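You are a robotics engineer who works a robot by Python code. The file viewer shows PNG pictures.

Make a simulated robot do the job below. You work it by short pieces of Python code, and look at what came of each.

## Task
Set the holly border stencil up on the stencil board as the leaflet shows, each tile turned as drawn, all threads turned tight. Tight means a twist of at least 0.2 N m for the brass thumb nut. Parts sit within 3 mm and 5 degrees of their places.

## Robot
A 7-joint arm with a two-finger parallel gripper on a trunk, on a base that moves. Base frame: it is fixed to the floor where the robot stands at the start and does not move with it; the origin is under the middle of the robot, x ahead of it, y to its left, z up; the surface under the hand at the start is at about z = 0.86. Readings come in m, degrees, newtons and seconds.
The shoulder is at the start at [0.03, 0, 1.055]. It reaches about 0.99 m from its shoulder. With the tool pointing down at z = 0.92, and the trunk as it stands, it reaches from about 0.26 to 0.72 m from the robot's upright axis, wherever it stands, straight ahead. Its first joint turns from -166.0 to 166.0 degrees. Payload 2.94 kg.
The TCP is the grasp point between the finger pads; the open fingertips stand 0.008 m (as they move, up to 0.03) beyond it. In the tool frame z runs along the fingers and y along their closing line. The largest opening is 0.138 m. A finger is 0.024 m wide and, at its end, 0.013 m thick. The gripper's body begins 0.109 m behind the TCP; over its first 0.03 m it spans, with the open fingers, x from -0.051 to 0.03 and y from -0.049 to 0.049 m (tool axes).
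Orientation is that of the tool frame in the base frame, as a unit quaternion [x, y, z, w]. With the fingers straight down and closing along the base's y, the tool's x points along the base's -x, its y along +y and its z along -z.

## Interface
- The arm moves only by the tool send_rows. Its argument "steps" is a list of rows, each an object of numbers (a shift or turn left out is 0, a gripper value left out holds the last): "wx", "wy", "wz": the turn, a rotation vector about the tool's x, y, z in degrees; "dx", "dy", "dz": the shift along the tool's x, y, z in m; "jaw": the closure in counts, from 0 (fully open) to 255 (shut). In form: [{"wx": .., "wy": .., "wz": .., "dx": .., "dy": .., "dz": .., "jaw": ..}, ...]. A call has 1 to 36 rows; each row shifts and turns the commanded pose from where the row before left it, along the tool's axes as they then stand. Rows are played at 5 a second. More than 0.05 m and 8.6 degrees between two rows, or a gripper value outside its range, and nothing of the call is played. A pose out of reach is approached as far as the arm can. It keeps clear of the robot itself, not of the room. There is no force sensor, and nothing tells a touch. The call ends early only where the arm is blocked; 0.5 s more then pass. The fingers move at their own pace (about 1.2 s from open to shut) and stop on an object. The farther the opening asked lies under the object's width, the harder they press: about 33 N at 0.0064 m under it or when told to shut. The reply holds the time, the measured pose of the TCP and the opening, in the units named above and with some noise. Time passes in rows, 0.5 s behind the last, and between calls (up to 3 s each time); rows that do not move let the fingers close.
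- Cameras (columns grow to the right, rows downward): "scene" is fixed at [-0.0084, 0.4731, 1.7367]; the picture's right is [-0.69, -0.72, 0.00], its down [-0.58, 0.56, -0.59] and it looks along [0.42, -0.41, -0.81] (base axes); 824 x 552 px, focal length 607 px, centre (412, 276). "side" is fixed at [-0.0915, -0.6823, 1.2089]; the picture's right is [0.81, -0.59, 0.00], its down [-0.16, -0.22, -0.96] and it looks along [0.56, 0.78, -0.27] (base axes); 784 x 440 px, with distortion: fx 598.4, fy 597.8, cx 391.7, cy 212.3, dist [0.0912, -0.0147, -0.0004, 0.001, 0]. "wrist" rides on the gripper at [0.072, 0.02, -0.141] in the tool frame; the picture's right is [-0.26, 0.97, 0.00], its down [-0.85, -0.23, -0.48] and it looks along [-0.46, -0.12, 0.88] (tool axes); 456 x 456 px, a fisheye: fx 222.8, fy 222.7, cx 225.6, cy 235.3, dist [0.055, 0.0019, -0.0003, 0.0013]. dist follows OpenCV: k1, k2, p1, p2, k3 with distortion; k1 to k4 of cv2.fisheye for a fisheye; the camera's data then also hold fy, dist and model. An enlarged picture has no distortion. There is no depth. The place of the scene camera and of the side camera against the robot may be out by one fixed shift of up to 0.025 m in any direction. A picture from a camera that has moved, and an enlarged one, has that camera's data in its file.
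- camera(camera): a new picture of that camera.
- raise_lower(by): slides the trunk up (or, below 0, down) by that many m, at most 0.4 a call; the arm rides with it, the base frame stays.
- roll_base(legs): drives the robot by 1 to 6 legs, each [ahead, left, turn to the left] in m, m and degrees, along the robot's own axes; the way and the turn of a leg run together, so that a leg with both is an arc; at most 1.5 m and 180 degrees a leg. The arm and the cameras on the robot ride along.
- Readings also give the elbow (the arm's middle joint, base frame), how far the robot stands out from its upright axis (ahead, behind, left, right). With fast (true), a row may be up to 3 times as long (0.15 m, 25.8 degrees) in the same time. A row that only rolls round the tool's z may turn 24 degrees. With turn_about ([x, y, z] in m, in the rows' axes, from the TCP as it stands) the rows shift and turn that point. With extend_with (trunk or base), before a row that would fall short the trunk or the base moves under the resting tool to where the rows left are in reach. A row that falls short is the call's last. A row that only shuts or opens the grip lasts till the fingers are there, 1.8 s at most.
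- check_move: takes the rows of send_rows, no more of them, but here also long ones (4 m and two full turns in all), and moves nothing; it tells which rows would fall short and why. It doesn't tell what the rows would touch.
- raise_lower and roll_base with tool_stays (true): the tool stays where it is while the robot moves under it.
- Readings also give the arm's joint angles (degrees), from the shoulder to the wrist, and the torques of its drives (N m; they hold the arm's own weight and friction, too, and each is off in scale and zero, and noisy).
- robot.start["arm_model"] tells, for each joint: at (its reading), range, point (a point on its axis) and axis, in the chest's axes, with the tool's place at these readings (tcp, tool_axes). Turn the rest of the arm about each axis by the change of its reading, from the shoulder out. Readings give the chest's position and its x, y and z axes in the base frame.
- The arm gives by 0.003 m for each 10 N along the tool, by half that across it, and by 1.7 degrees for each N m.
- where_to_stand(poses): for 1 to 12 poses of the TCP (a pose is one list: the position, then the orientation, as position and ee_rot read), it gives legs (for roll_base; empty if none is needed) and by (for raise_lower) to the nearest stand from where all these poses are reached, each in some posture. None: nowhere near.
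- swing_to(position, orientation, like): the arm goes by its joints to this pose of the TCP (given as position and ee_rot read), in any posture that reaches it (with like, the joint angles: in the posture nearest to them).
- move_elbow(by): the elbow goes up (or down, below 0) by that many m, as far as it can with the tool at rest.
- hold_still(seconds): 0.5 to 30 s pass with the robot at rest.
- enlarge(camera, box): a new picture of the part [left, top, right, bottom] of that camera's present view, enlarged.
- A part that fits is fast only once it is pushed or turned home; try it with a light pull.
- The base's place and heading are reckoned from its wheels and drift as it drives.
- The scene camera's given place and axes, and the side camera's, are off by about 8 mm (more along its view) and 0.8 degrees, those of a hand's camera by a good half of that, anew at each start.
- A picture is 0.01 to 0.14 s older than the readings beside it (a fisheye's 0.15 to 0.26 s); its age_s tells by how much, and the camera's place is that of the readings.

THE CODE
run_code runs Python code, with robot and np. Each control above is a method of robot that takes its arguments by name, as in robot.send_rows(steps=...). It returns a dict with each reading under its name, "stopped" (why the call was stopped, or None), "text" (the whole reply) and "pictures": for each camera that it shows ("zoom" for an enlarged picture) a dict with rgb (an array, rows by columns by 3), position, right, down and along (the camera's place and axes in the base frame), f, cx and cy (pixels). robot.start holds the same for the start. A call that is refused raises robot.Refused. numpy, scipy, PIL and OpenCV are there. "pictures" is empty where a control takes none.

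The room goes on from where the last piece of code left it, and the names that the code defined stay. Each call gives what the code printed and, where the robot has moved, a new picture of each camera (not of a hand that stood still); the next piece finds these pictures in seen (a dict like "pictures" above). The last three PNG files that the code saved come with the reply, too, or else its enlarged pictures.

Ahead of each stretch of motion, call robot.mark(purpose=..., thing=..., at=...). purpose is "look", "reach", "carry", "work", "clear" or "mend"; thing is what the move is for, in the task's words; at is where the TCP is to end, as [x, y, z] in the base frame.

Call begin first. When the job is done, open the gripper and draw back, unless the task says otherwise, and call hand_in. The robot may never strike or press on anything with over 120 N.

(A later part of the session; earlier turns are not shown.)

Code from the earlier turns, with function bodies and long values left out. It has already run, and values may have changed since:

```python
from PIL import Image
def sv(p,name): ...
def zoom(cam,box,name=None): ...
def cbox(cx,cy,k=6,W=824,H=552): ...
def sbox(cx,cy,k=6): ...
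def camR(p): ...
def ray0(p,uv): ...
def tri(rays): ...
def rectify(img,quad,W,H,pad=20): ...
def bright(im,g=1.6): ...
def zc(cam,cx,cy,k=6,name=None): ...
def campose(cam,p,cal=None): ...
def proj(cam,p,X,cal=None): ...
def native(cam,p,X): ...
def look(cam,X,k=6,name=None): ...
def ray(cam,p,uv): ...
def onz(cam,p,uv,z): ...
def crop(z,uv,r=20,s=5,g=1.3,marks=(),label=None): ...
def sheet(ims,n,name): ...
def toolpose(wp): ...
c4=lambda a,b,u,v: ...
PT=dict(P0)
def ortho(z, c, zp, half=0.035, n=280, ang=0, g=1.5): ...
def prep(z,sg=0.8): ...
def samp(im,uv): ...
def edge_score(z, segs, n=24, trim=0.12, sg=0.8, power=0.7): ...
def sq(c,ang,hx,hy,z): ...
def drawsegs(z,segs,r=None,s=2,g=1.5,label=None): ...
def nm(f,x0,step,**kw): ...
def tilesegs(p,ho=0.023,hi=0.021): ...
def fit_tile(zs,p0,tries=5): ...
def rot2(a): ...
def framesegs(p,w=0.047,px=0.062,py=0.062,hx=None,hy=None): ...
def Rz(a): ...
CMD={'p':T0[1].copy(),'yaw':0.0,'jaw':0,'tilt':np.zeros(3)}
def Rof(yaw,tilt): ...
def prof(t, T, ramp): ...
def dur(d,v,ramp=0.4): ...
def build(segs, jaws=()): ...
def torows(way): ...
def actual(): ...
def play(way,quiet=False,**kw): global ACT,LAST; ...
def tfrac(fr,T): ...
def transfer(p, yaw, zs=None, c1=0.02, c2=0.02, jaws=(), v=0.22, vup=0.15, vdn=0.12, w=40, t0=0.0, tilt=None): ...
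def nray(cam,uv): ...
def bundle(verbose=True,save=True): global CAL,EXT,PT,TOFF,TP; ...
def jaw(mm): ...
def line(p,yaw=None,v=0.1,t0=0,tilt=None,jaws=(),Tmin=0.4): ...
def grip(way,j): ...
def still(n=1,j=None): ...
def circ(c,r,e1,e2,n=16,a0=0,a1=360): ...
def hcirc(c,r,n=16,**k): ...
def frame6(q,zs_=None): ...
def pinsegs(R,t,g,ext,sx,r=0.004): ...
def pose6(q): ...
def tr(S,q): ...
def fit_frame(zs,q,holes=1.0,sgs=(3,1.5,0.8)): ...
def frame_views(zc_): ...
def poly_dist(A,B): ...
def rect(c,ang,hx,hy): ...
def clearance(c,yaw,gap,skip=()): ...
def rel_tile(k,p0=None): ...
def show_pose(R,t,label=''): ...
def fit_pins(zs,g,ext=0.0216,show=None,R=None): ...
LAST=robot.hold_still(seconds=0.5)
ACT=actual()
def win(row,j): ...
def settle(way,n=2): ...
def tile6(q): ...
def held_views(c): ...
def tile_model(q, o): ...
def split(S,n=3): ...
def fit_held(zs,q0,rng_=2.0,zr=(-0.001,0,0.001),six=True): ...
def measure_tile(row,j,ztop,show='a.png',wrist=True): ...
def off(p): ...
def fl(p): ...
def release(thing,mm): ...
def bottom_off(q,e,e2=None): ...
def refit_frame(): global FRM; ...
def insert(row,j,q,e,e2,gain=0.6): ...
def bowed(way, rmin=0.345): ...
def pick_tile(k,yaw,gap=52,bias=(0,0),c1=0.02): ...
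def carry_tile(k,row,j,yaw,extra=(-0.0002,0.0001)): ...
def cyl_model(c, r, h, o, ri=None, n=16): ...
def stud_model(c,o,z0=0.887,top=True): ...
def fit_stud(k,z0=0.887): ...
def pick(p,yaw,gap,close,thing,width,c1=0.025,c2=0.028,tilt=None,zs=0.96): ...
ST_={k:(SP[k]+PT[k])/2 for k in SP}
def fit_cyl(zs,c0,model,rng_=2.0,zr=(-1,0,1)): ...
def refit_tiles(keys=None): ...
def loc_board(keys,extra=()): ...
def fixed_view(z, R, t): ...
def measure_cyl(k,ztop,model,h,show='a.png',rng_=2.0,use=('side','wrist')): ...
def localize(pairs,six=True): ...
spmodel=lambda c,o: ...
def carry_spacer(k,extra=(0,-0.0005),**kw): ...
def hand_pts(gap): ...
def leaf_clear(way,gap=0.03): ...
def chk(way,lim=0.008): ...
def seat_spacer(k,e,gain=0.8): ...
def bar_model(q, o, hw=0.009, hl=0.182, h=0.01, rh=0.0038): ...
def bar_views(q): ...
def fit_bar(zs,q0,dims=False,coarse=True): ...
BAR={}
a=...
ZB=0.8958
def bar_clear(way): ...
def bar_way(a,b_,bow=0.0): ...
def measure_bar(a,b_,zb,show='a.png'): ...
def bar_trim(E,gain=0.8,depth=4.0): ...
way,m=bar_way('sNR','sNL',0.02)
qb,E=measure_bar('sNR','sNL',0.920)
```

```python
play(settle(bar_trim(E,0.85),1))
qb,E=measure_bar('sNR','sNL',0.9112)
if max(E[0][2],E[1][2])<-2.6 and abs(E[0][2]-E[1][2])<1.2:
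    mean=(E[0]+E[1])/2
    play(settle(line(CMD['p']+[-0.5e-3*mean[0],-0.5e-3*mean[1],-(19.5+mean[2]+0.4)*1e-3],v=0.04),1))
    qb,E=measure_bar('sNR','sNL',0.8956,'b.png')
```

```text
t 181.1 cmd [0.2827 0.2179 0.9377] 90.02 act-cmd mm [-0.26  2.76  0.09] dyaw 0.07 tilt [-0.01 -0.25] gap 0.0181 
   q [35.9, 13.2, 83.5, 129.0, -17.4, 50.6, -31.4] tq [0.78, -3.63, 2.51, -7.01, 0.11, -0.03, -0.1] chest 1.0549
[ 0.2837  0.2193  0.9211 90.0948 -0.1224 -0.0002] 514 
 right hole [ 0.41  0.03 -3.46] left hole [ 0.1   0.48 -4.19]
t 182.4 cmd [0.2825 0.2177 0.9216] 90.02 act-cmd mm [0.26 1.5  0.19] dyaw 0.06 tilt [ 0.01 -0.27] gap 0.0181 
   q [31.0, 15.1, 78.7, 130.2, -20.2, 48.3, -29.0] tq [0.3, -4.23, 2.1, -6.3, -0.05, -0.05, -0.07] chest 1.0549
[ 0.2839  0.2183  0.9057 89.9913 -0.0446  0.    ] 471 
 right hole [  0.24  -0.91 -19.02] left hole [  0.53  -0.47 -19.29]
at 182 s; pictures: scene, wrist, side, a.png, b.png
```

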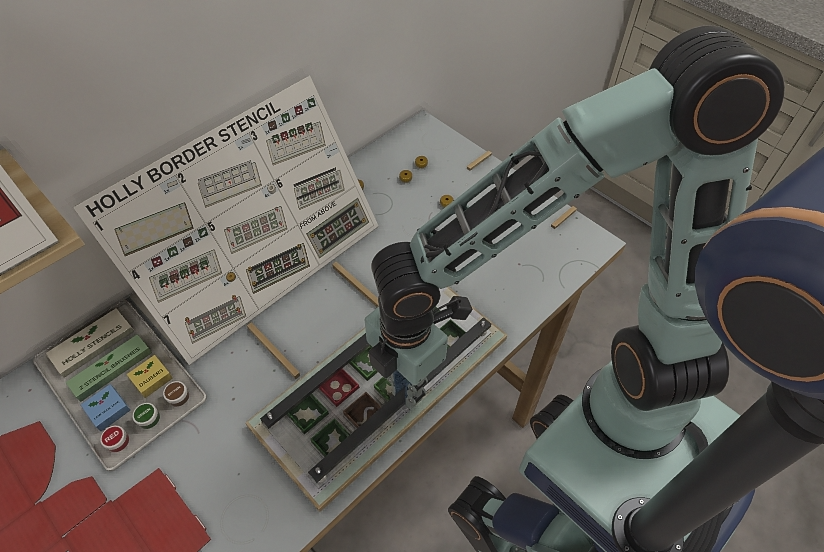

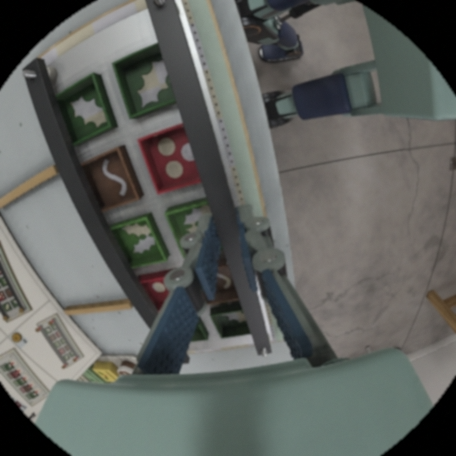

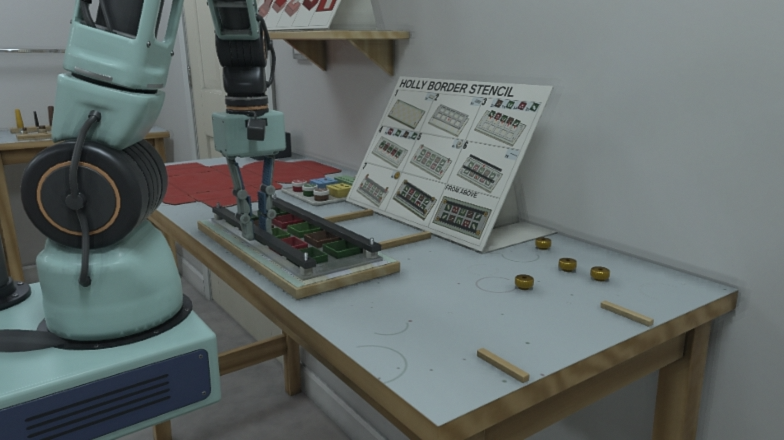

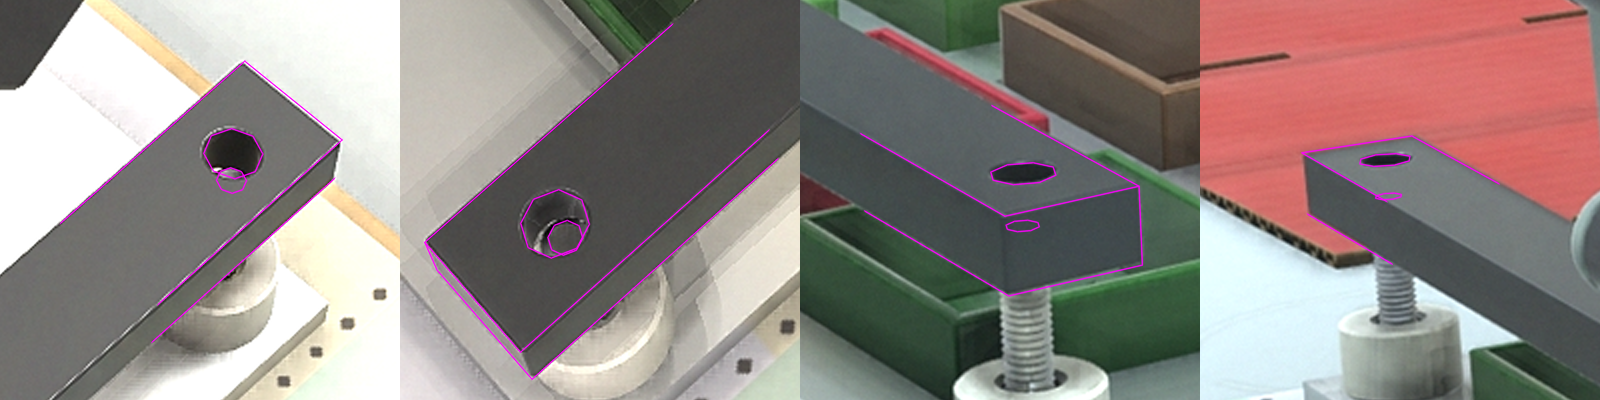

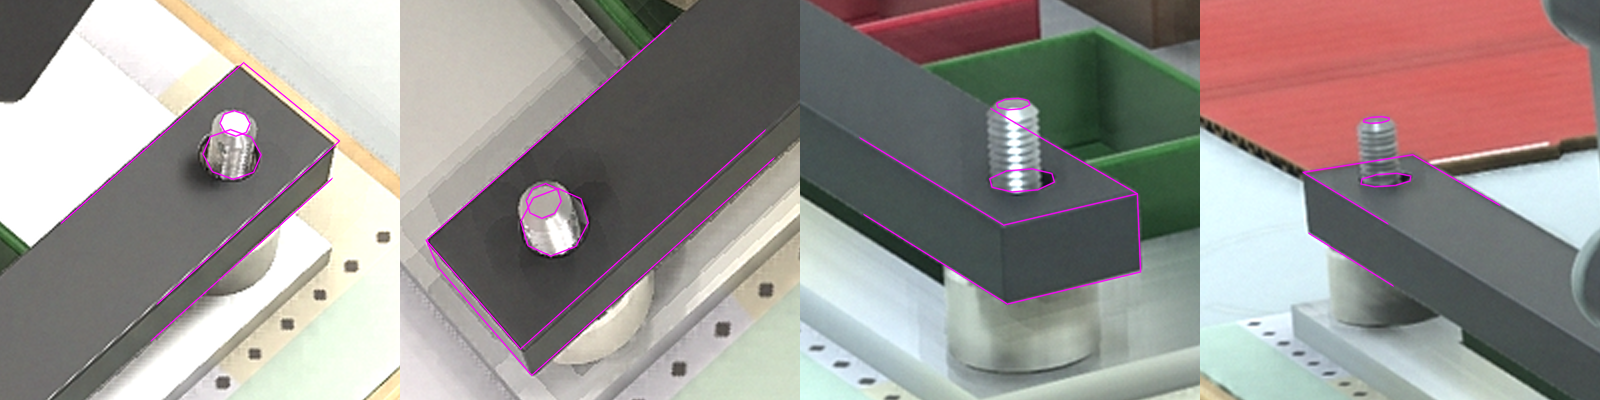

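```python
def nutmodel(c,o):
    c=np.array(c,float); a=np.degrees(np.arctan2(*(o-c)[[1,0]])); S=[hcirc(c,0.0125,16),hcirc(c,0.0035,10)]
    S.append(hcirc(c-[0,0,0.011],0.0127,8,a0=a-80,a1=a+80))
    low=(o[2]-c[2])/np.linalg.norm((o-c)[:2])<0.7
    if low: S.append(hcirc(c-[0,0,0.016],0.008,6,a0=a-80,a1=a+80))
    for s_ in(-90,90):
        u=np.array([np.cos(np.radians(a+s_)),np.sin(np.radians(a+s_)),0]); p=c+0.013*u
        S.append(split(np.array([[p-[0,0,0.001],p-[0,0,0.0105]]]),2))
        if low: S.append(np.array([[c+0.008*u-[0,0,0.014],c+0.008*u-[0,0,0.016]]]))
    return np.concatenate(S)
ZN=0.8940
release('clamp bar',27)
pick(np.r_[PT['nut1'][:2]+[0,-0.0006],ZN],90,35,21.5,'brass thumb nut',0.026,c1=0.03,zs=0.964)
ims=[]
for k in('nut2','nut3','nut4'):
    zs=[look('side',PT[k],6),look('wrist',PT[k],5)]
    c,sc=fit_cyl(zs[:1],PT[k],nutmodel,0.5,zr=(0,)); print(k,c,PT[k])
    ims+=[drawsegs(z,nutmodel(PT[k],campose(z['cam'],z)[1]),r=100,s=2) for z in zs]
sheet(ims,6,'a.png')
print('table corner',tri([nray('scene',(426,110)),nray('side',(738,288))]))
print('leaflet foot far corner',onz('side',a,(680,262),0.861) if isinstance(a,dict) else None)
Image.fromarray(bright(zc('wrist',110,280,2.0)['rgb'])).save('b.png')
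```

```text
t 187.7 cmd [ 0.5344 -0.132   0.8936] 90.0 act-cmd mm [0.44 1.41 0.42] dyaw -0.04 tilt [ 0.19 -0.24] gap 0.026 
   q [55.2, 47.6, 61.4, 94.8, -45.2, 65.7, -71.9] tq [0.35, -15.13, 6.81, -5.72, 0.07, -0.02, -0.08] chest 1.0547
nut2 [ 0.645  -0.1169  0.8747] [ 0.641  -0.1198  0.8763]
nut3 [ 0.651  -0.1698  0.8752] [ 0.6485 -0.1716  0.8764]
nut4 [ 0.6987 -0.0241  0.8726] [ 0.6898 -0.0311  0.8764]
table corner (array([ 0.7672, -0.3028,  0.8631]), [np.float64(0.0010388195811418983), np.float64(0.0010388195811419144)])
leaflet foot far corner None
at 188 s; pictures: scene, wrist, side, b.png
```

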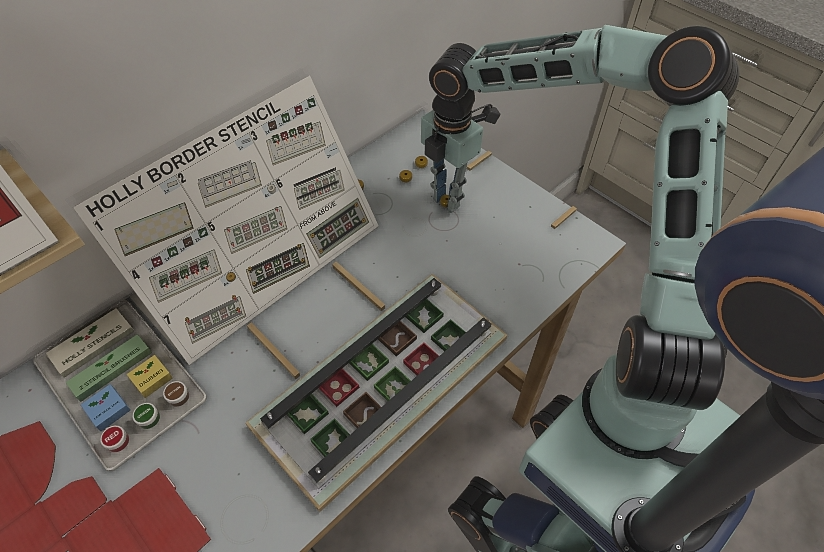

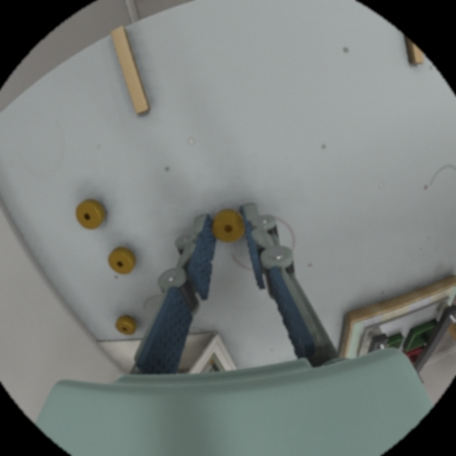

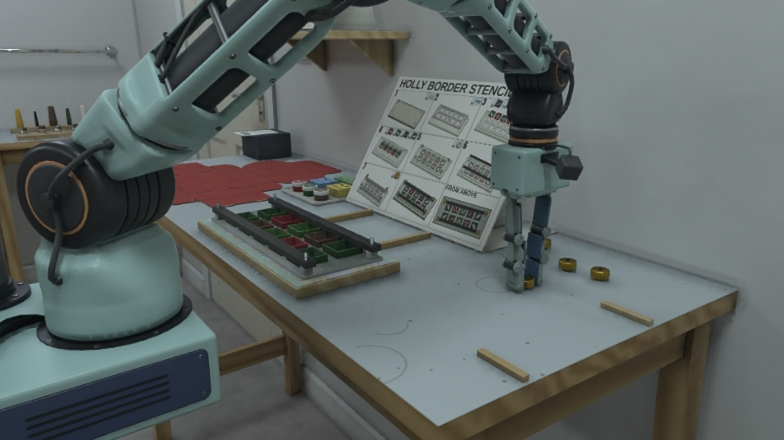

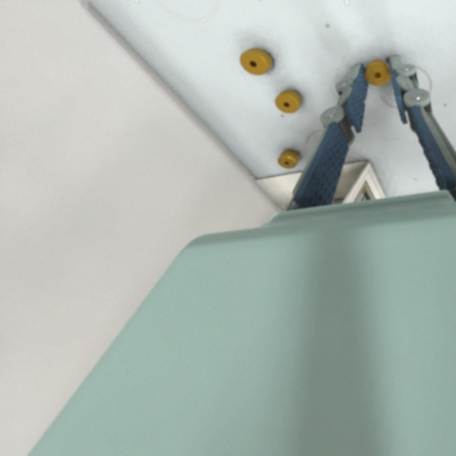

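```python
def inhand(show=None,depth=0.0177):
    # nut's top centre in the tool frame, from the hand camera alone (depth from its size)
    R,t=ACT[3],ACT[0]; c0=t+R@[0,0,depth]; z=look('wrist',c0,6)
    o=campose('wrist',z)[1]; S=np.concatenate([hcirc([0,0,0],0.0125,24),hcirc([0,0,0],0.0035,16)])
    f=lambda q,sg:edge_score(z,S+np.r_[q[:2],c0[2]],n=3,trim=0.2,sg=sg)
    g=np.arange(-3,3.1,0.4)*1e-3; q=max([c0[:2]+[a,b] for a in g for b in g],key=lambda q:f(q,2))
    q,sc=nm(lambda q:f(q,1.0),q,[0.0002]*2)
    q3,sc=nm(lambda q:edge_score(z,S+q,n=3,trim=0.2,sg=1.0),np.r_[q,c0[2]],[0.0002,0.0002,0.0005])
    if show: Image.fromarray(drawsegs(z,S+q3,r=120,s=3)).save(show)
    return R.T@(np.r_[q,c0[2]]-t)*1000,R.T@(q3-t)*1000
print(inhand('a.png'))
zs=[look(c,CMD['p'],6) for c in('scene','side')]
qp,sc=fit_pins(zs,0.026,show='b.png'); print('pins',(qp[:3]-CMD['p'])*1000,qp[3])
c,sc=fit_cyl(zs,PT['nut1'],nutmodel,1.5,zr=(0,)); print('nut',c,'in hand',Rof(90,np.zeros(3)).T@(c-qp[:3])*1000)
```

```text
(array([-0.0596,  0.1123, 17.6997]), array([-1.0832, -0.1392, 19.793 ]))
pins [ 1.9728  1.4925 -1.0413] 0.025401647589074195
nut [ 0.5356 -0.1296  0.8764] in hand [-0.9065  0.8027 16.1325]
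at 188 s; pictures: a.png, b.png
```

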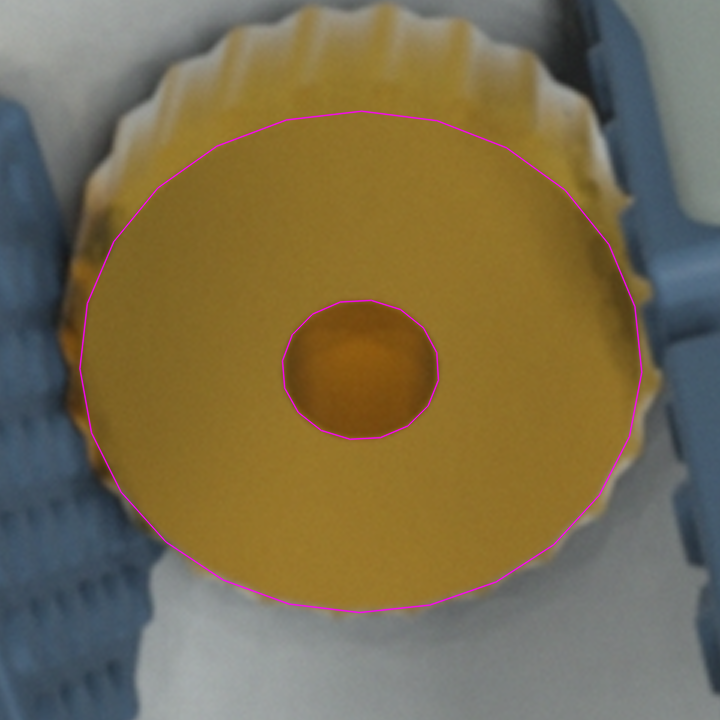

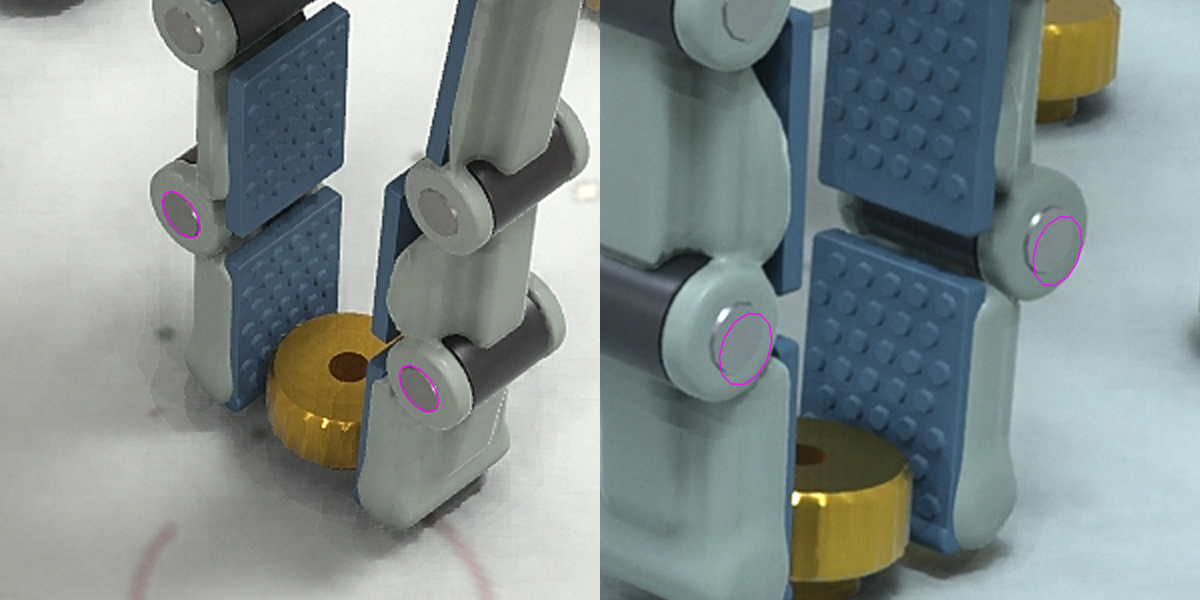

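```python
def carry_nut(k,yaw,extra=(-0.0003,-0.0003),use=('scene','side'),go=True,**kw):
    s=ST_[k]; p=np.r_[s[:2]+extra,0.9510]
    way=bowed(transfer(p-off(p),yaw,zs=0.966,c1=0.025,c2=0.008,vdn=0.05,v=0.2,w=41)); chk(way)
    robot.mark(purpose='carry',thing='brass thumb nut',at=fl([s[0],s[1],0.948]))
    play(settle(way)); print([l for l in LAST['text'].split('\n') if 'joints allow' in l])
    return measure_cyl(k,0.9335,nutmodel,0.016,use=use)
c,e=carry_nut('sFR',190)
print(inhand())
```

```text
t 191.8 cmd [0.3949 0.0478 0.9506] 190.0 act-cmd mm [ 0.86  3.33 -0.91] dyaw -0.02 tilt [ 0.18 -0.1 ] gap 0.026 
   q [62.9, 47.2, 96.5, 122.2, -49.6, 72.8, -134.5] tq [0.4, -8.95, 7.16, -5.58, 0.06, -0.04, -0.07] chest 1.0542
["joints allow a turn about the tool's z of: [350.0, -50.0]"]
off mm (x,y, bottom over stud tip) [0.63 1.23 1.89] 286
(array([-0.1332,  0.2436, 17.699 ]), array([-1.1807, -0.147 , 19.9717]))
at 192 s; pictures: scene, wrist, side, a.png
```

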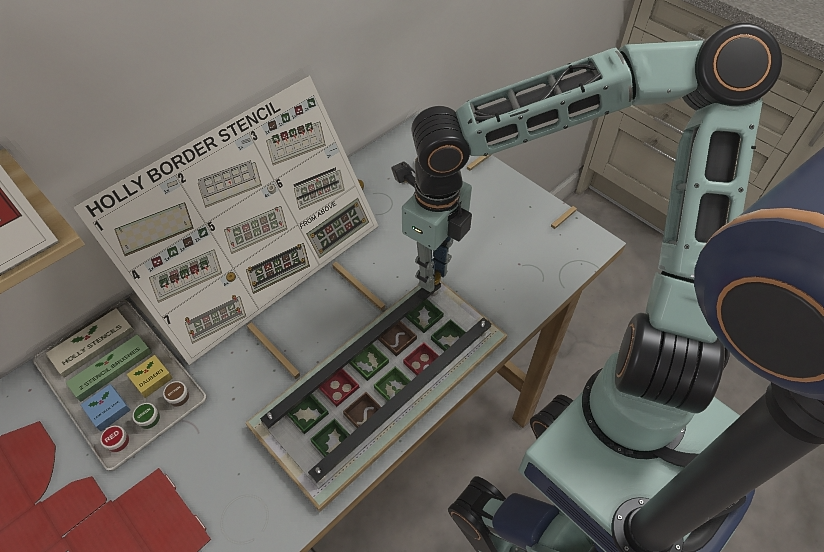

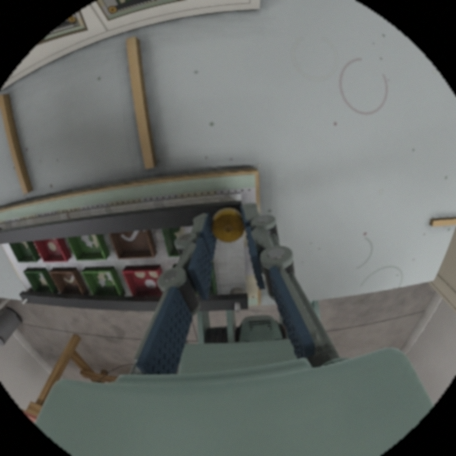

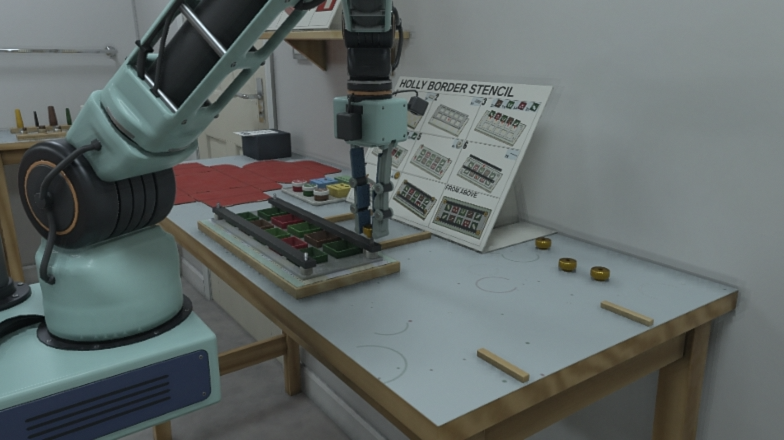

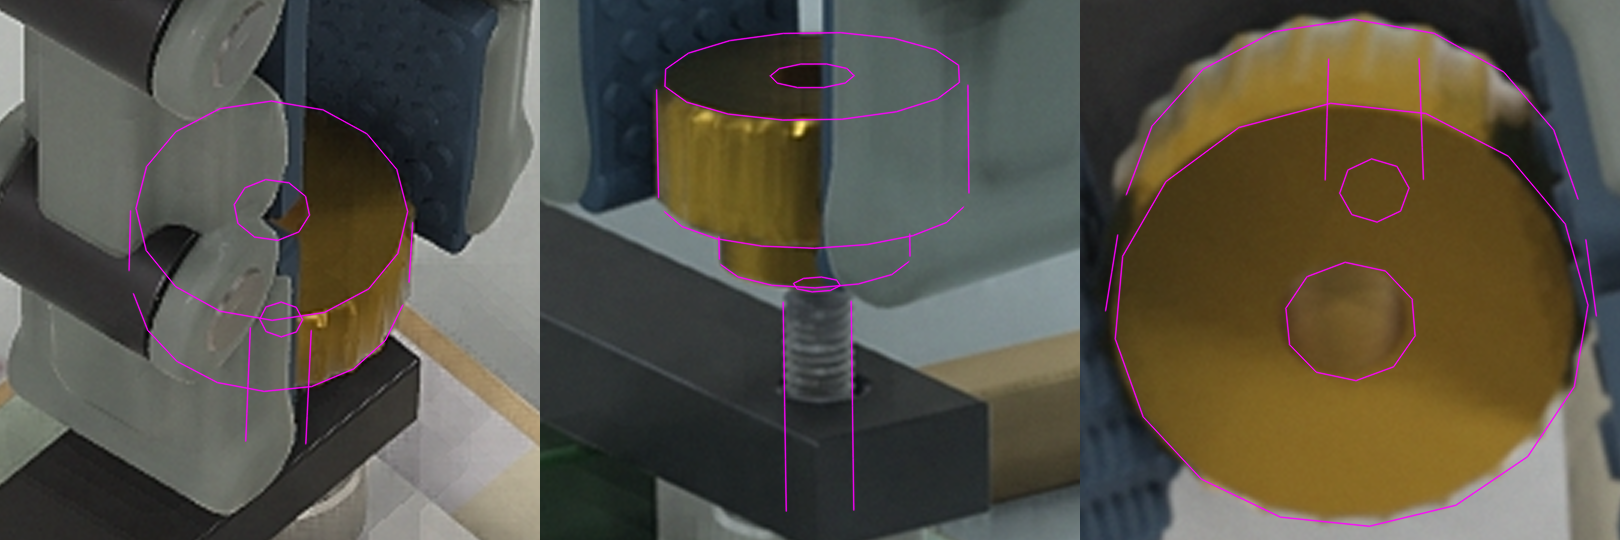

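```python
play(settle(build([(np.r_[-0.85*e[:2]*1e-3,0],0,0,0.4),([0,0,-(e[2]+3.0)*1e-3],0,0.2,0.9)]),2))
c,e=measure_cyl('sFR',0.9290,nutmodel,0.016,use=('scene','side'))
print(inhand())
```

```text
t 193.5 cmd [0.3944 0.0468 0.9457] 190.0 act-cmd mm [ 1.13  3.43 -1.38] dyaw -0.04 tilt [ 0.19 -0.07] gap 0.026 
   q [62.9, 47.5, 95.9, 122.6, -50.2, 72.2, -134.4] tq [0.43, -9.02, 7.07, -5.53, -0.02, 0.02, -0.08] chest 1.0542
off mm (x,y, bottom over stud tip) [ 0.48 -0.54 -2.98] 276
(array([-0.1411,  0.2631, 17.6989]), array([-1.1857, -0.158 , 19.9942]))
at 194 s; pictures: scene, wrist, side, a.png
```

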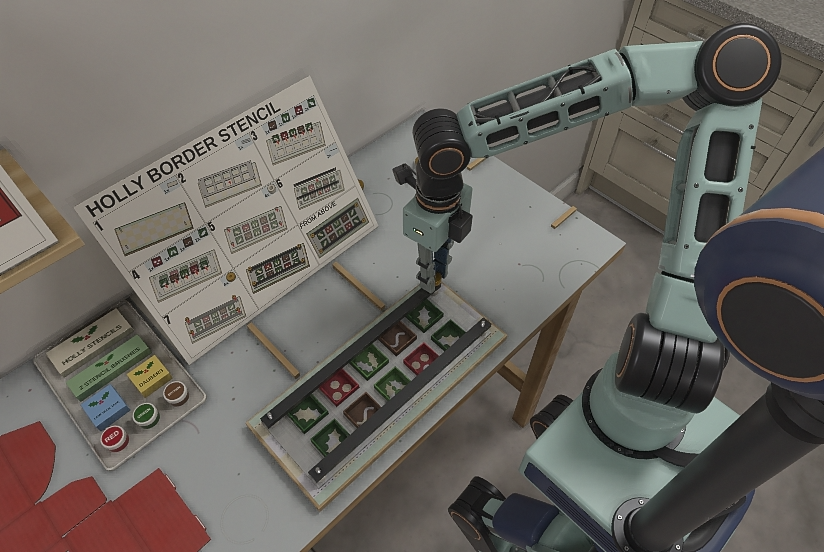

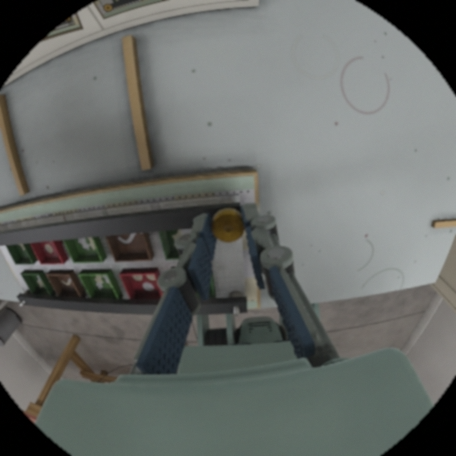

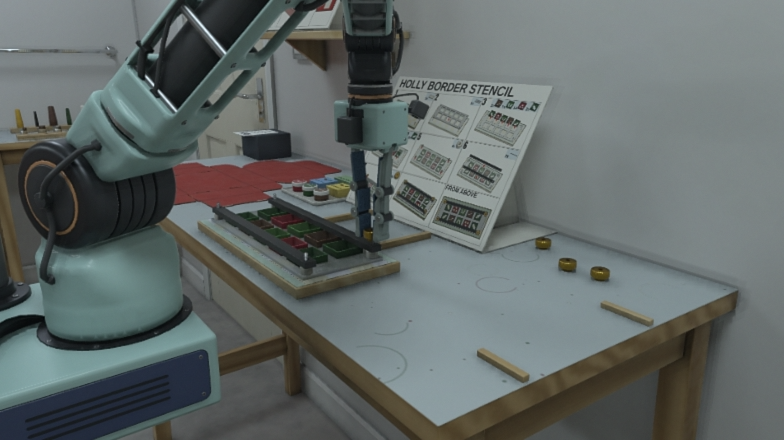

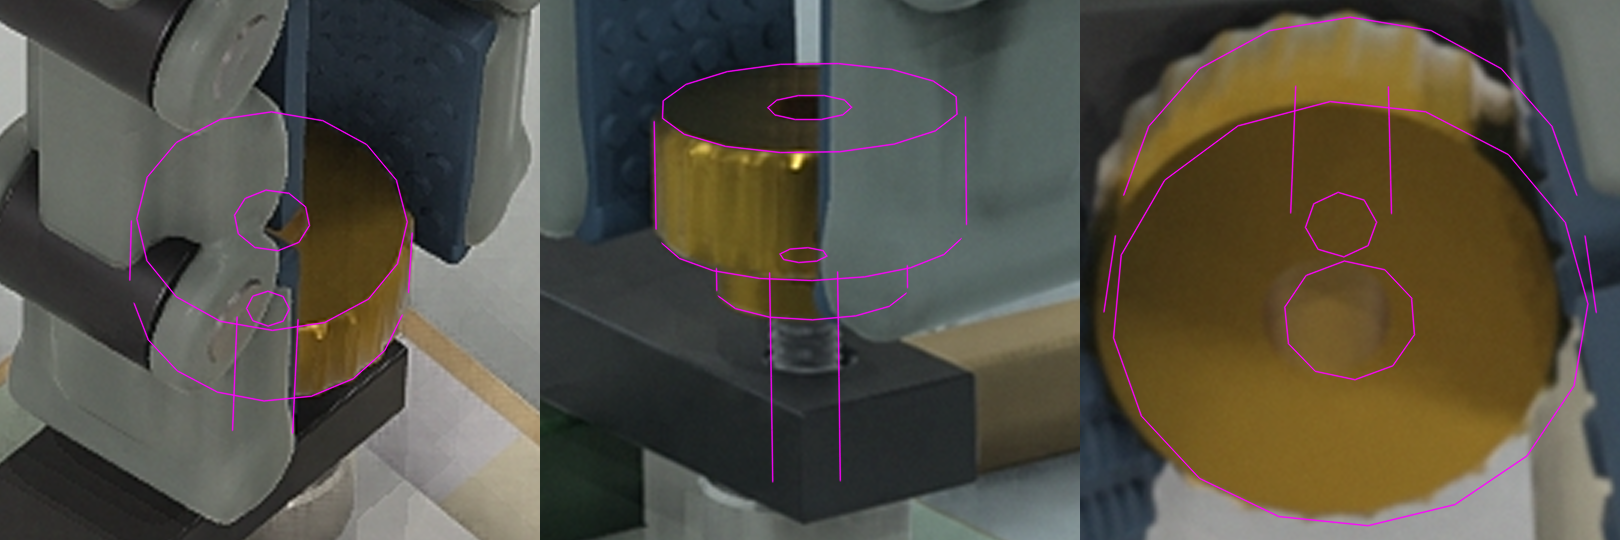

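```python
play(settle(line(CMD['p']+[-0.0003,0.0004,-0.003],v=0.01),2))
c,e=measure_cyl('sFR',0.9262,nutmodel,0.016,use=('scene','side'))
print(inhand())
```

```text
t 194.8 cmd [0.3941 0.0472 0.9427] 190.0 act-cmd mm [ 0.38  2.6  -0.17] dyaw 0.02 tilt [ 0.17 -0.14] gap 0.026 
   q [62.7, 47.5, 95.6, 122.9, -50.4, 71.9, -134.2] tq [0.47, -8.43, 6.99, -5.36, 0.11, -0.23, -0.12] chest 1.0542
off mm (x,y, bottom over stud tip) [-0.11 -0.22 -5.34] 277
(array([-0.0543,  0.283 , 17.6991]), array([-1.046 , -0.1352, 19.9152]))
at 195 s; pictures: scene, wrist, side, a.png
```

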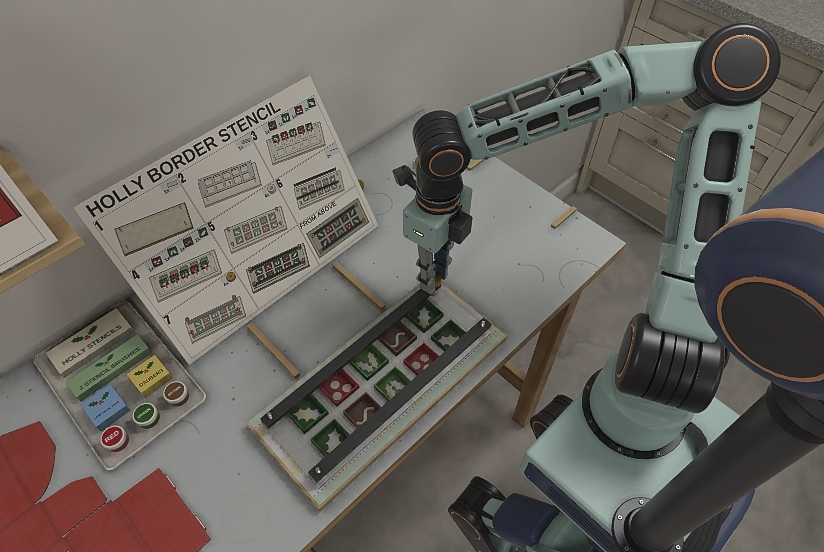

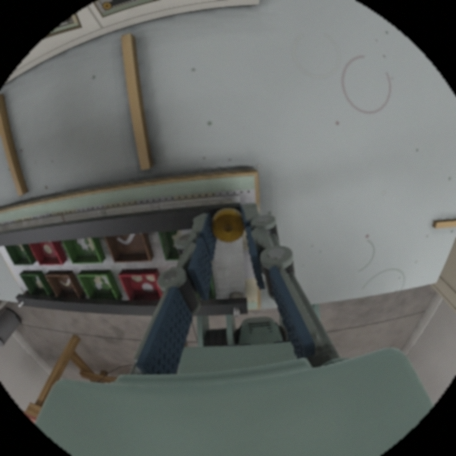

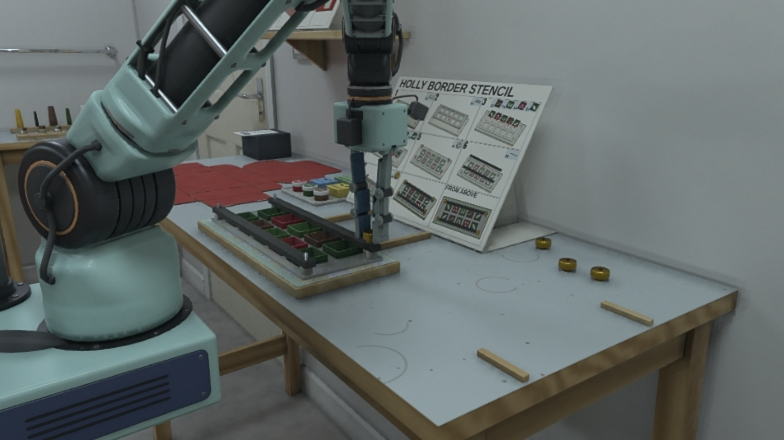

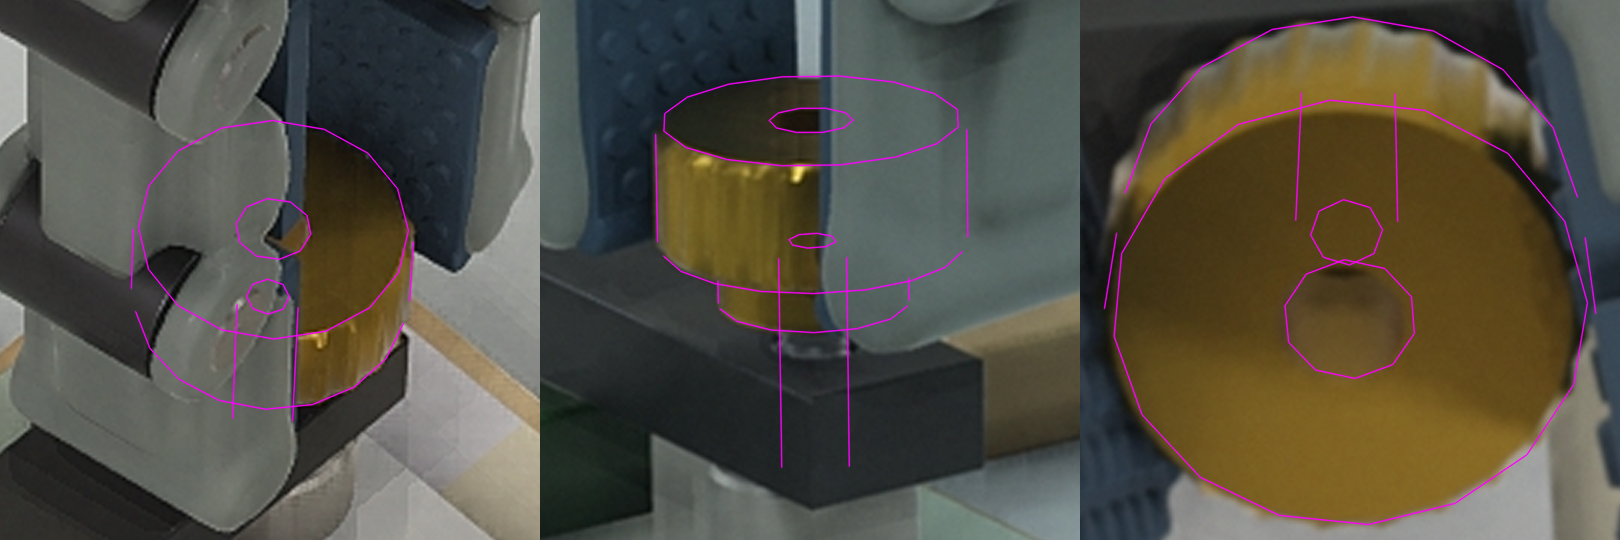

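```python
def roll(deg,dp=(0,0,0),rate=23.8,j=None):
    # deg>0 is clockwise seen from above
    a=abs(deg); n=max(2,int(np.ceil(a/rate+1))) if a>12 else 1
    wts=np.ones(n)
    if n>2: wts[0]=wts[-1]=0.5
    f=np.cumsum(wts)/wts.sum()
    return [(CMD['p']+x*np.array(dp,float),CMD['yaw']-deg*x,CMD['tilt'].copy(),CMD['jaw'] if j is None else j) for x in f]
robot.mark(purpose='work',thing='brass thumb nut',at=fl([ST_['sFR'][0],ST_['sFR'][1],0.939]))
way=settle(roll(285,(0,0,-0.0012)),1)
print(robot.check_move(steps=torows(way))['text'])
try: play(way)
except robot.Refused as ex: print('refused',ex)
print([l for l in LAST['text'].split('\n') if 'joints allow' in l])
c,e=measure_cyl('sFR',0.9250,nutmodel,0.016,use=('scene','side'))
print(inhand())
```

```text
every row is in reach
t 197.8 cmd [0.3941 0.0472 0.9415] -95.0 act-cmd mm [-0.09  3.    0.8 ] dyaw -0.12 tilt [ 0.09 -0.18] gap 0.026 
   q [31.2, 8.2, 41.6, 123.0, -7.1, 50.8, 109.6] tq [0.38, -7.27, 0.78, -7.27, 0.07, 0.07, -0.04] chest 1.0536
["joints allow a turn about the tool's z of: [60.0, -340.0]"]
off mm (x,y, bottom over stud tip) [-0.11 -0.06 -6.18] 389
(array([-0.028 ,  0.1666, 17.7004]), array([-0.9415, -0.0338, 19.56  ]))
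at 198 s; pictures: scene, wrist, side, a.png
```

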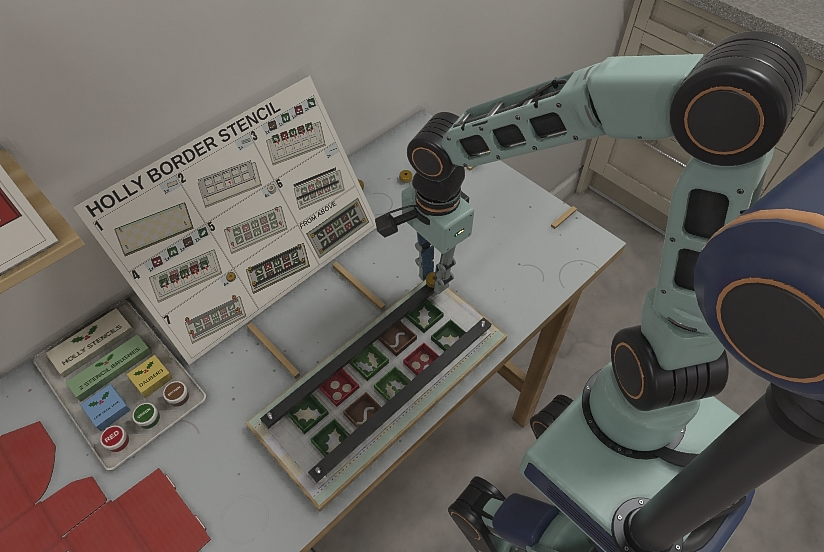

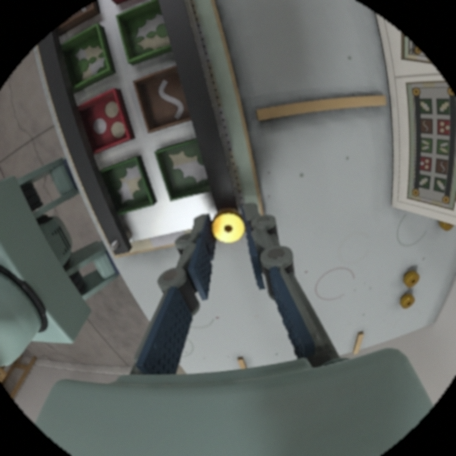

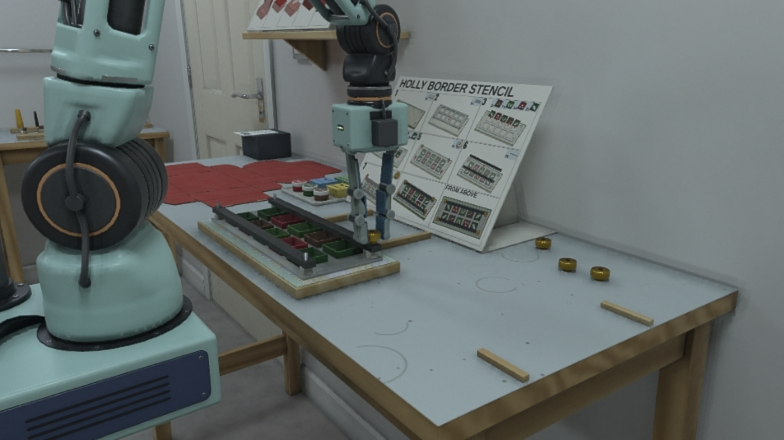

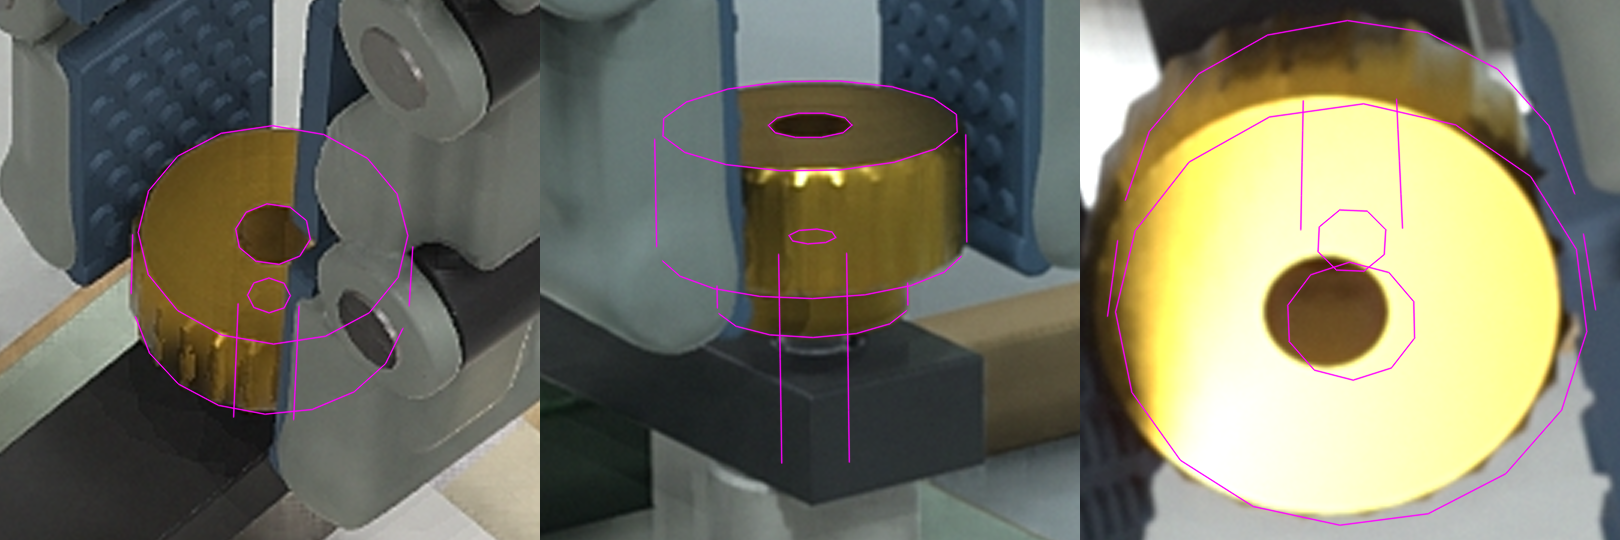

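```python
def with_cmd(way,fn):
    sav={k:(v.copy() if hasattr(v,'copy') else v) for k,v in CMD.items()}
    if way: CMD.update(p=way[-1][0].copy(),yaw=way[-1][1],tilt=way[-1][2].copy(),jaw=way[-1][3])
    try: return way+fn()
    finally: CMD.update(sav)
JO,JG=jaw(34),jaw(21.5)
def stroke(y0,deg,dp0=(0,0,0),jg=None):
    w=still(1,JO)
    w=with_cmd(w,lambda:roll(CMD['yaw']-y0,dp0))
    w=with_cmd(w,lambda:still(1,JG if jg is None else jg))
    w=with_cmd(w,lambda:roll(deg,(0,0,-0.001*deg/360)))
    return w
def nut_z(k,z0,show=None):
    s=ST_[k]; c0=np.r_[s[:2],z0]; zs=[look('side',c0,6),look('scene',c0,6)][:(2 if k[2]=='R' else 1)]
    M=[nutmodel(c0,campose(z['cam'],z)[1]) for z in zs]
    f=lambda d:sum(edge_score(z,m+[0,0,d],n=3,trim=0.2,sg=0.9,power=0.6) for z,m in zip(zs,M))
    ds=np.arange(-1.6,1.61,0.04)*1e-3; sc=[f(d) for d in ds]; z1=z0+ds[int(np.argmax(sc))]
    print(k,'nut top',round(z1,5),'gap over bar mm',round((z1-0.016-0.9056)*1000,2))
    if show: Image.fromarray(drawsegs(zs[0],M[0]+[0,0,z1-z0],r=70,s=4,g=2)).save(show)
    return z1
zt=nut_z('sFR',0.9249)
for i in range(2):
    play(settle(stroke(180,305,(0,0,0.0006) if i==0 else (0,0,0)),1))
    zt=nut_z('sFR',zt-0.00085,'a.png'); print(inhand())
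```

```text
sFR nut top 0.9249 gap over bar mm 3.3
t 204.8 cmd [0.3941 0.0472 0.9413] -125.0 act-cmd mm [-0.6   2.47 -0.52] dyaw -0.32 tilt [ 0.1  -0.18] gap 0.0251 
   q [27.0, 8.1, 37.0, 123.0, -6.2, 50.5, 139.0] tq [0.28, -8.23, 0.66, -6.75, -0.16, 0.07, -0.06] chest 1.0547
sFR nut top 0.92401 gap over bar mm 2.41
(array([-0.3723,  0.1932, 17.6991]), array([-1.4133, -0.068 , 19.8219]))
t 212.0 cmd [0.3941 0.0472 0.9404] -125.0 act-cmd mm [ 0.35  2.59 -0.6 ] dyaw -0.07 tilt [-0.15 -0.11] gap 0.0251 
   q [27.1, 8.2, 37.3, 123.1, -6.6, 50.5, 139.2] tq [0.11, -8.86, 0.69, -7.08, 0.1, -0.13, -0.04] chest 1.0542
sFR nut top 0.92312 gap over bar mm 1.52
(array([-0.1283,  0.1707, 17.7007]), array([-0.9879, -0.0417, 19.4867]))
at 212 s; pictures: scene, wrist, side, a.png
```

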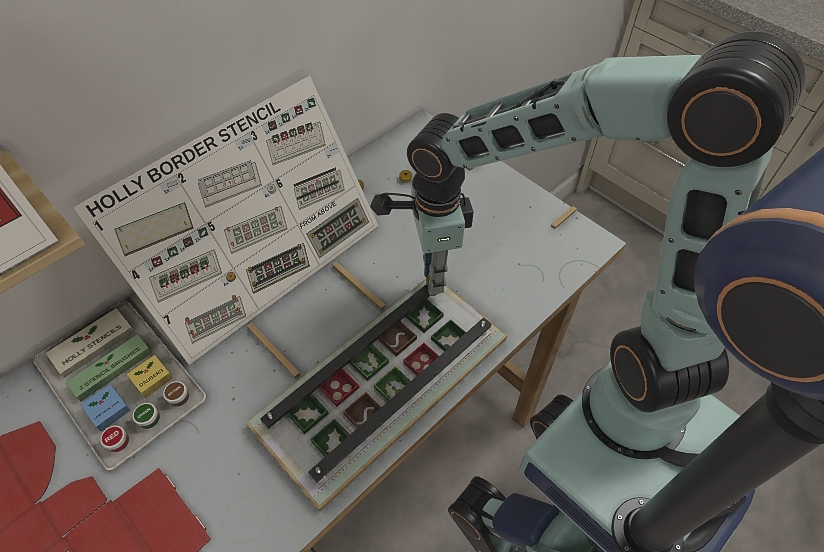

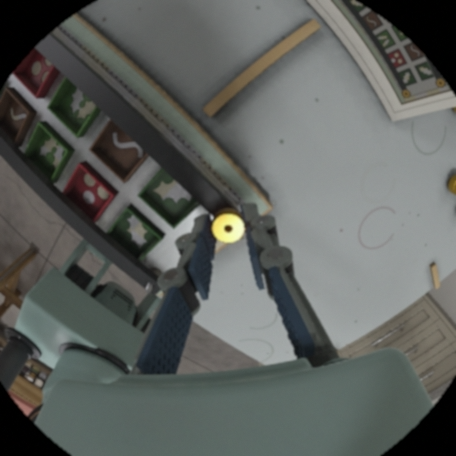

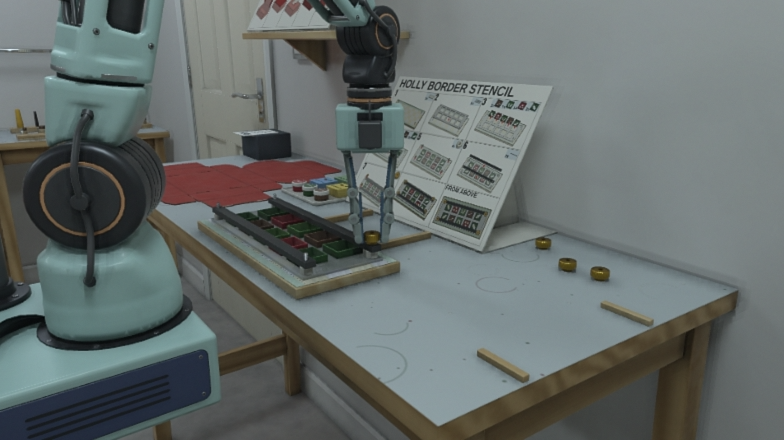

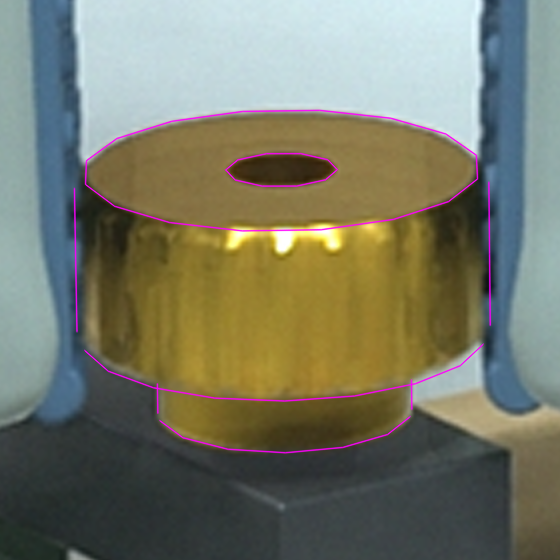

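```python
play(settle(stroke(180,305),1)); zt=nut_z('sFR',zt-0.00085)
gap=(zt-0.016-0.9057)*1000
play(settle(stroke(180,max(60,gap*345-50),jg=jaw(19)),1)); zt=nut_z('sFR',zt-0.0004,'a.png')
```

```text
t 219.2 cmd [0.3941 0.0472 0.9396] -125.0 act-cmd mm [ 0.41  3.59 -1.52] dyaw 0.17 tilt [ 0.06 -0.1 ] gap 0.0251 
   q [25.7, 8.1, 35.6, 123.1, -6.0, 50.3, 138.4] tq [-0.07, -8.81, 0.63, -7.03, 0.15, -0.13, -0.04] chest 1.0554
sFR nut top 0.92231 gap over bar mm 0.71
t 225.5 cmd [0.3941 0.0472 0.9391] 19.55 act-cmd mm [ 1.08  2.09 -2.31] dyaw -0.52 tilt [ 0.09 -0.24] gap 0.0253 
   q [45.9, 12.0, 58.5, 123.4, -13.2, 50.7, 1.3] tq [0.64, -7.45, 1.1, -6.62, -0.18, 0.79, -0.03] chest 1.0544
sFR nut top 0.92187 gap over bar mm 0.27
at 225 s; pictures: scene, wrist, side, a.png
```

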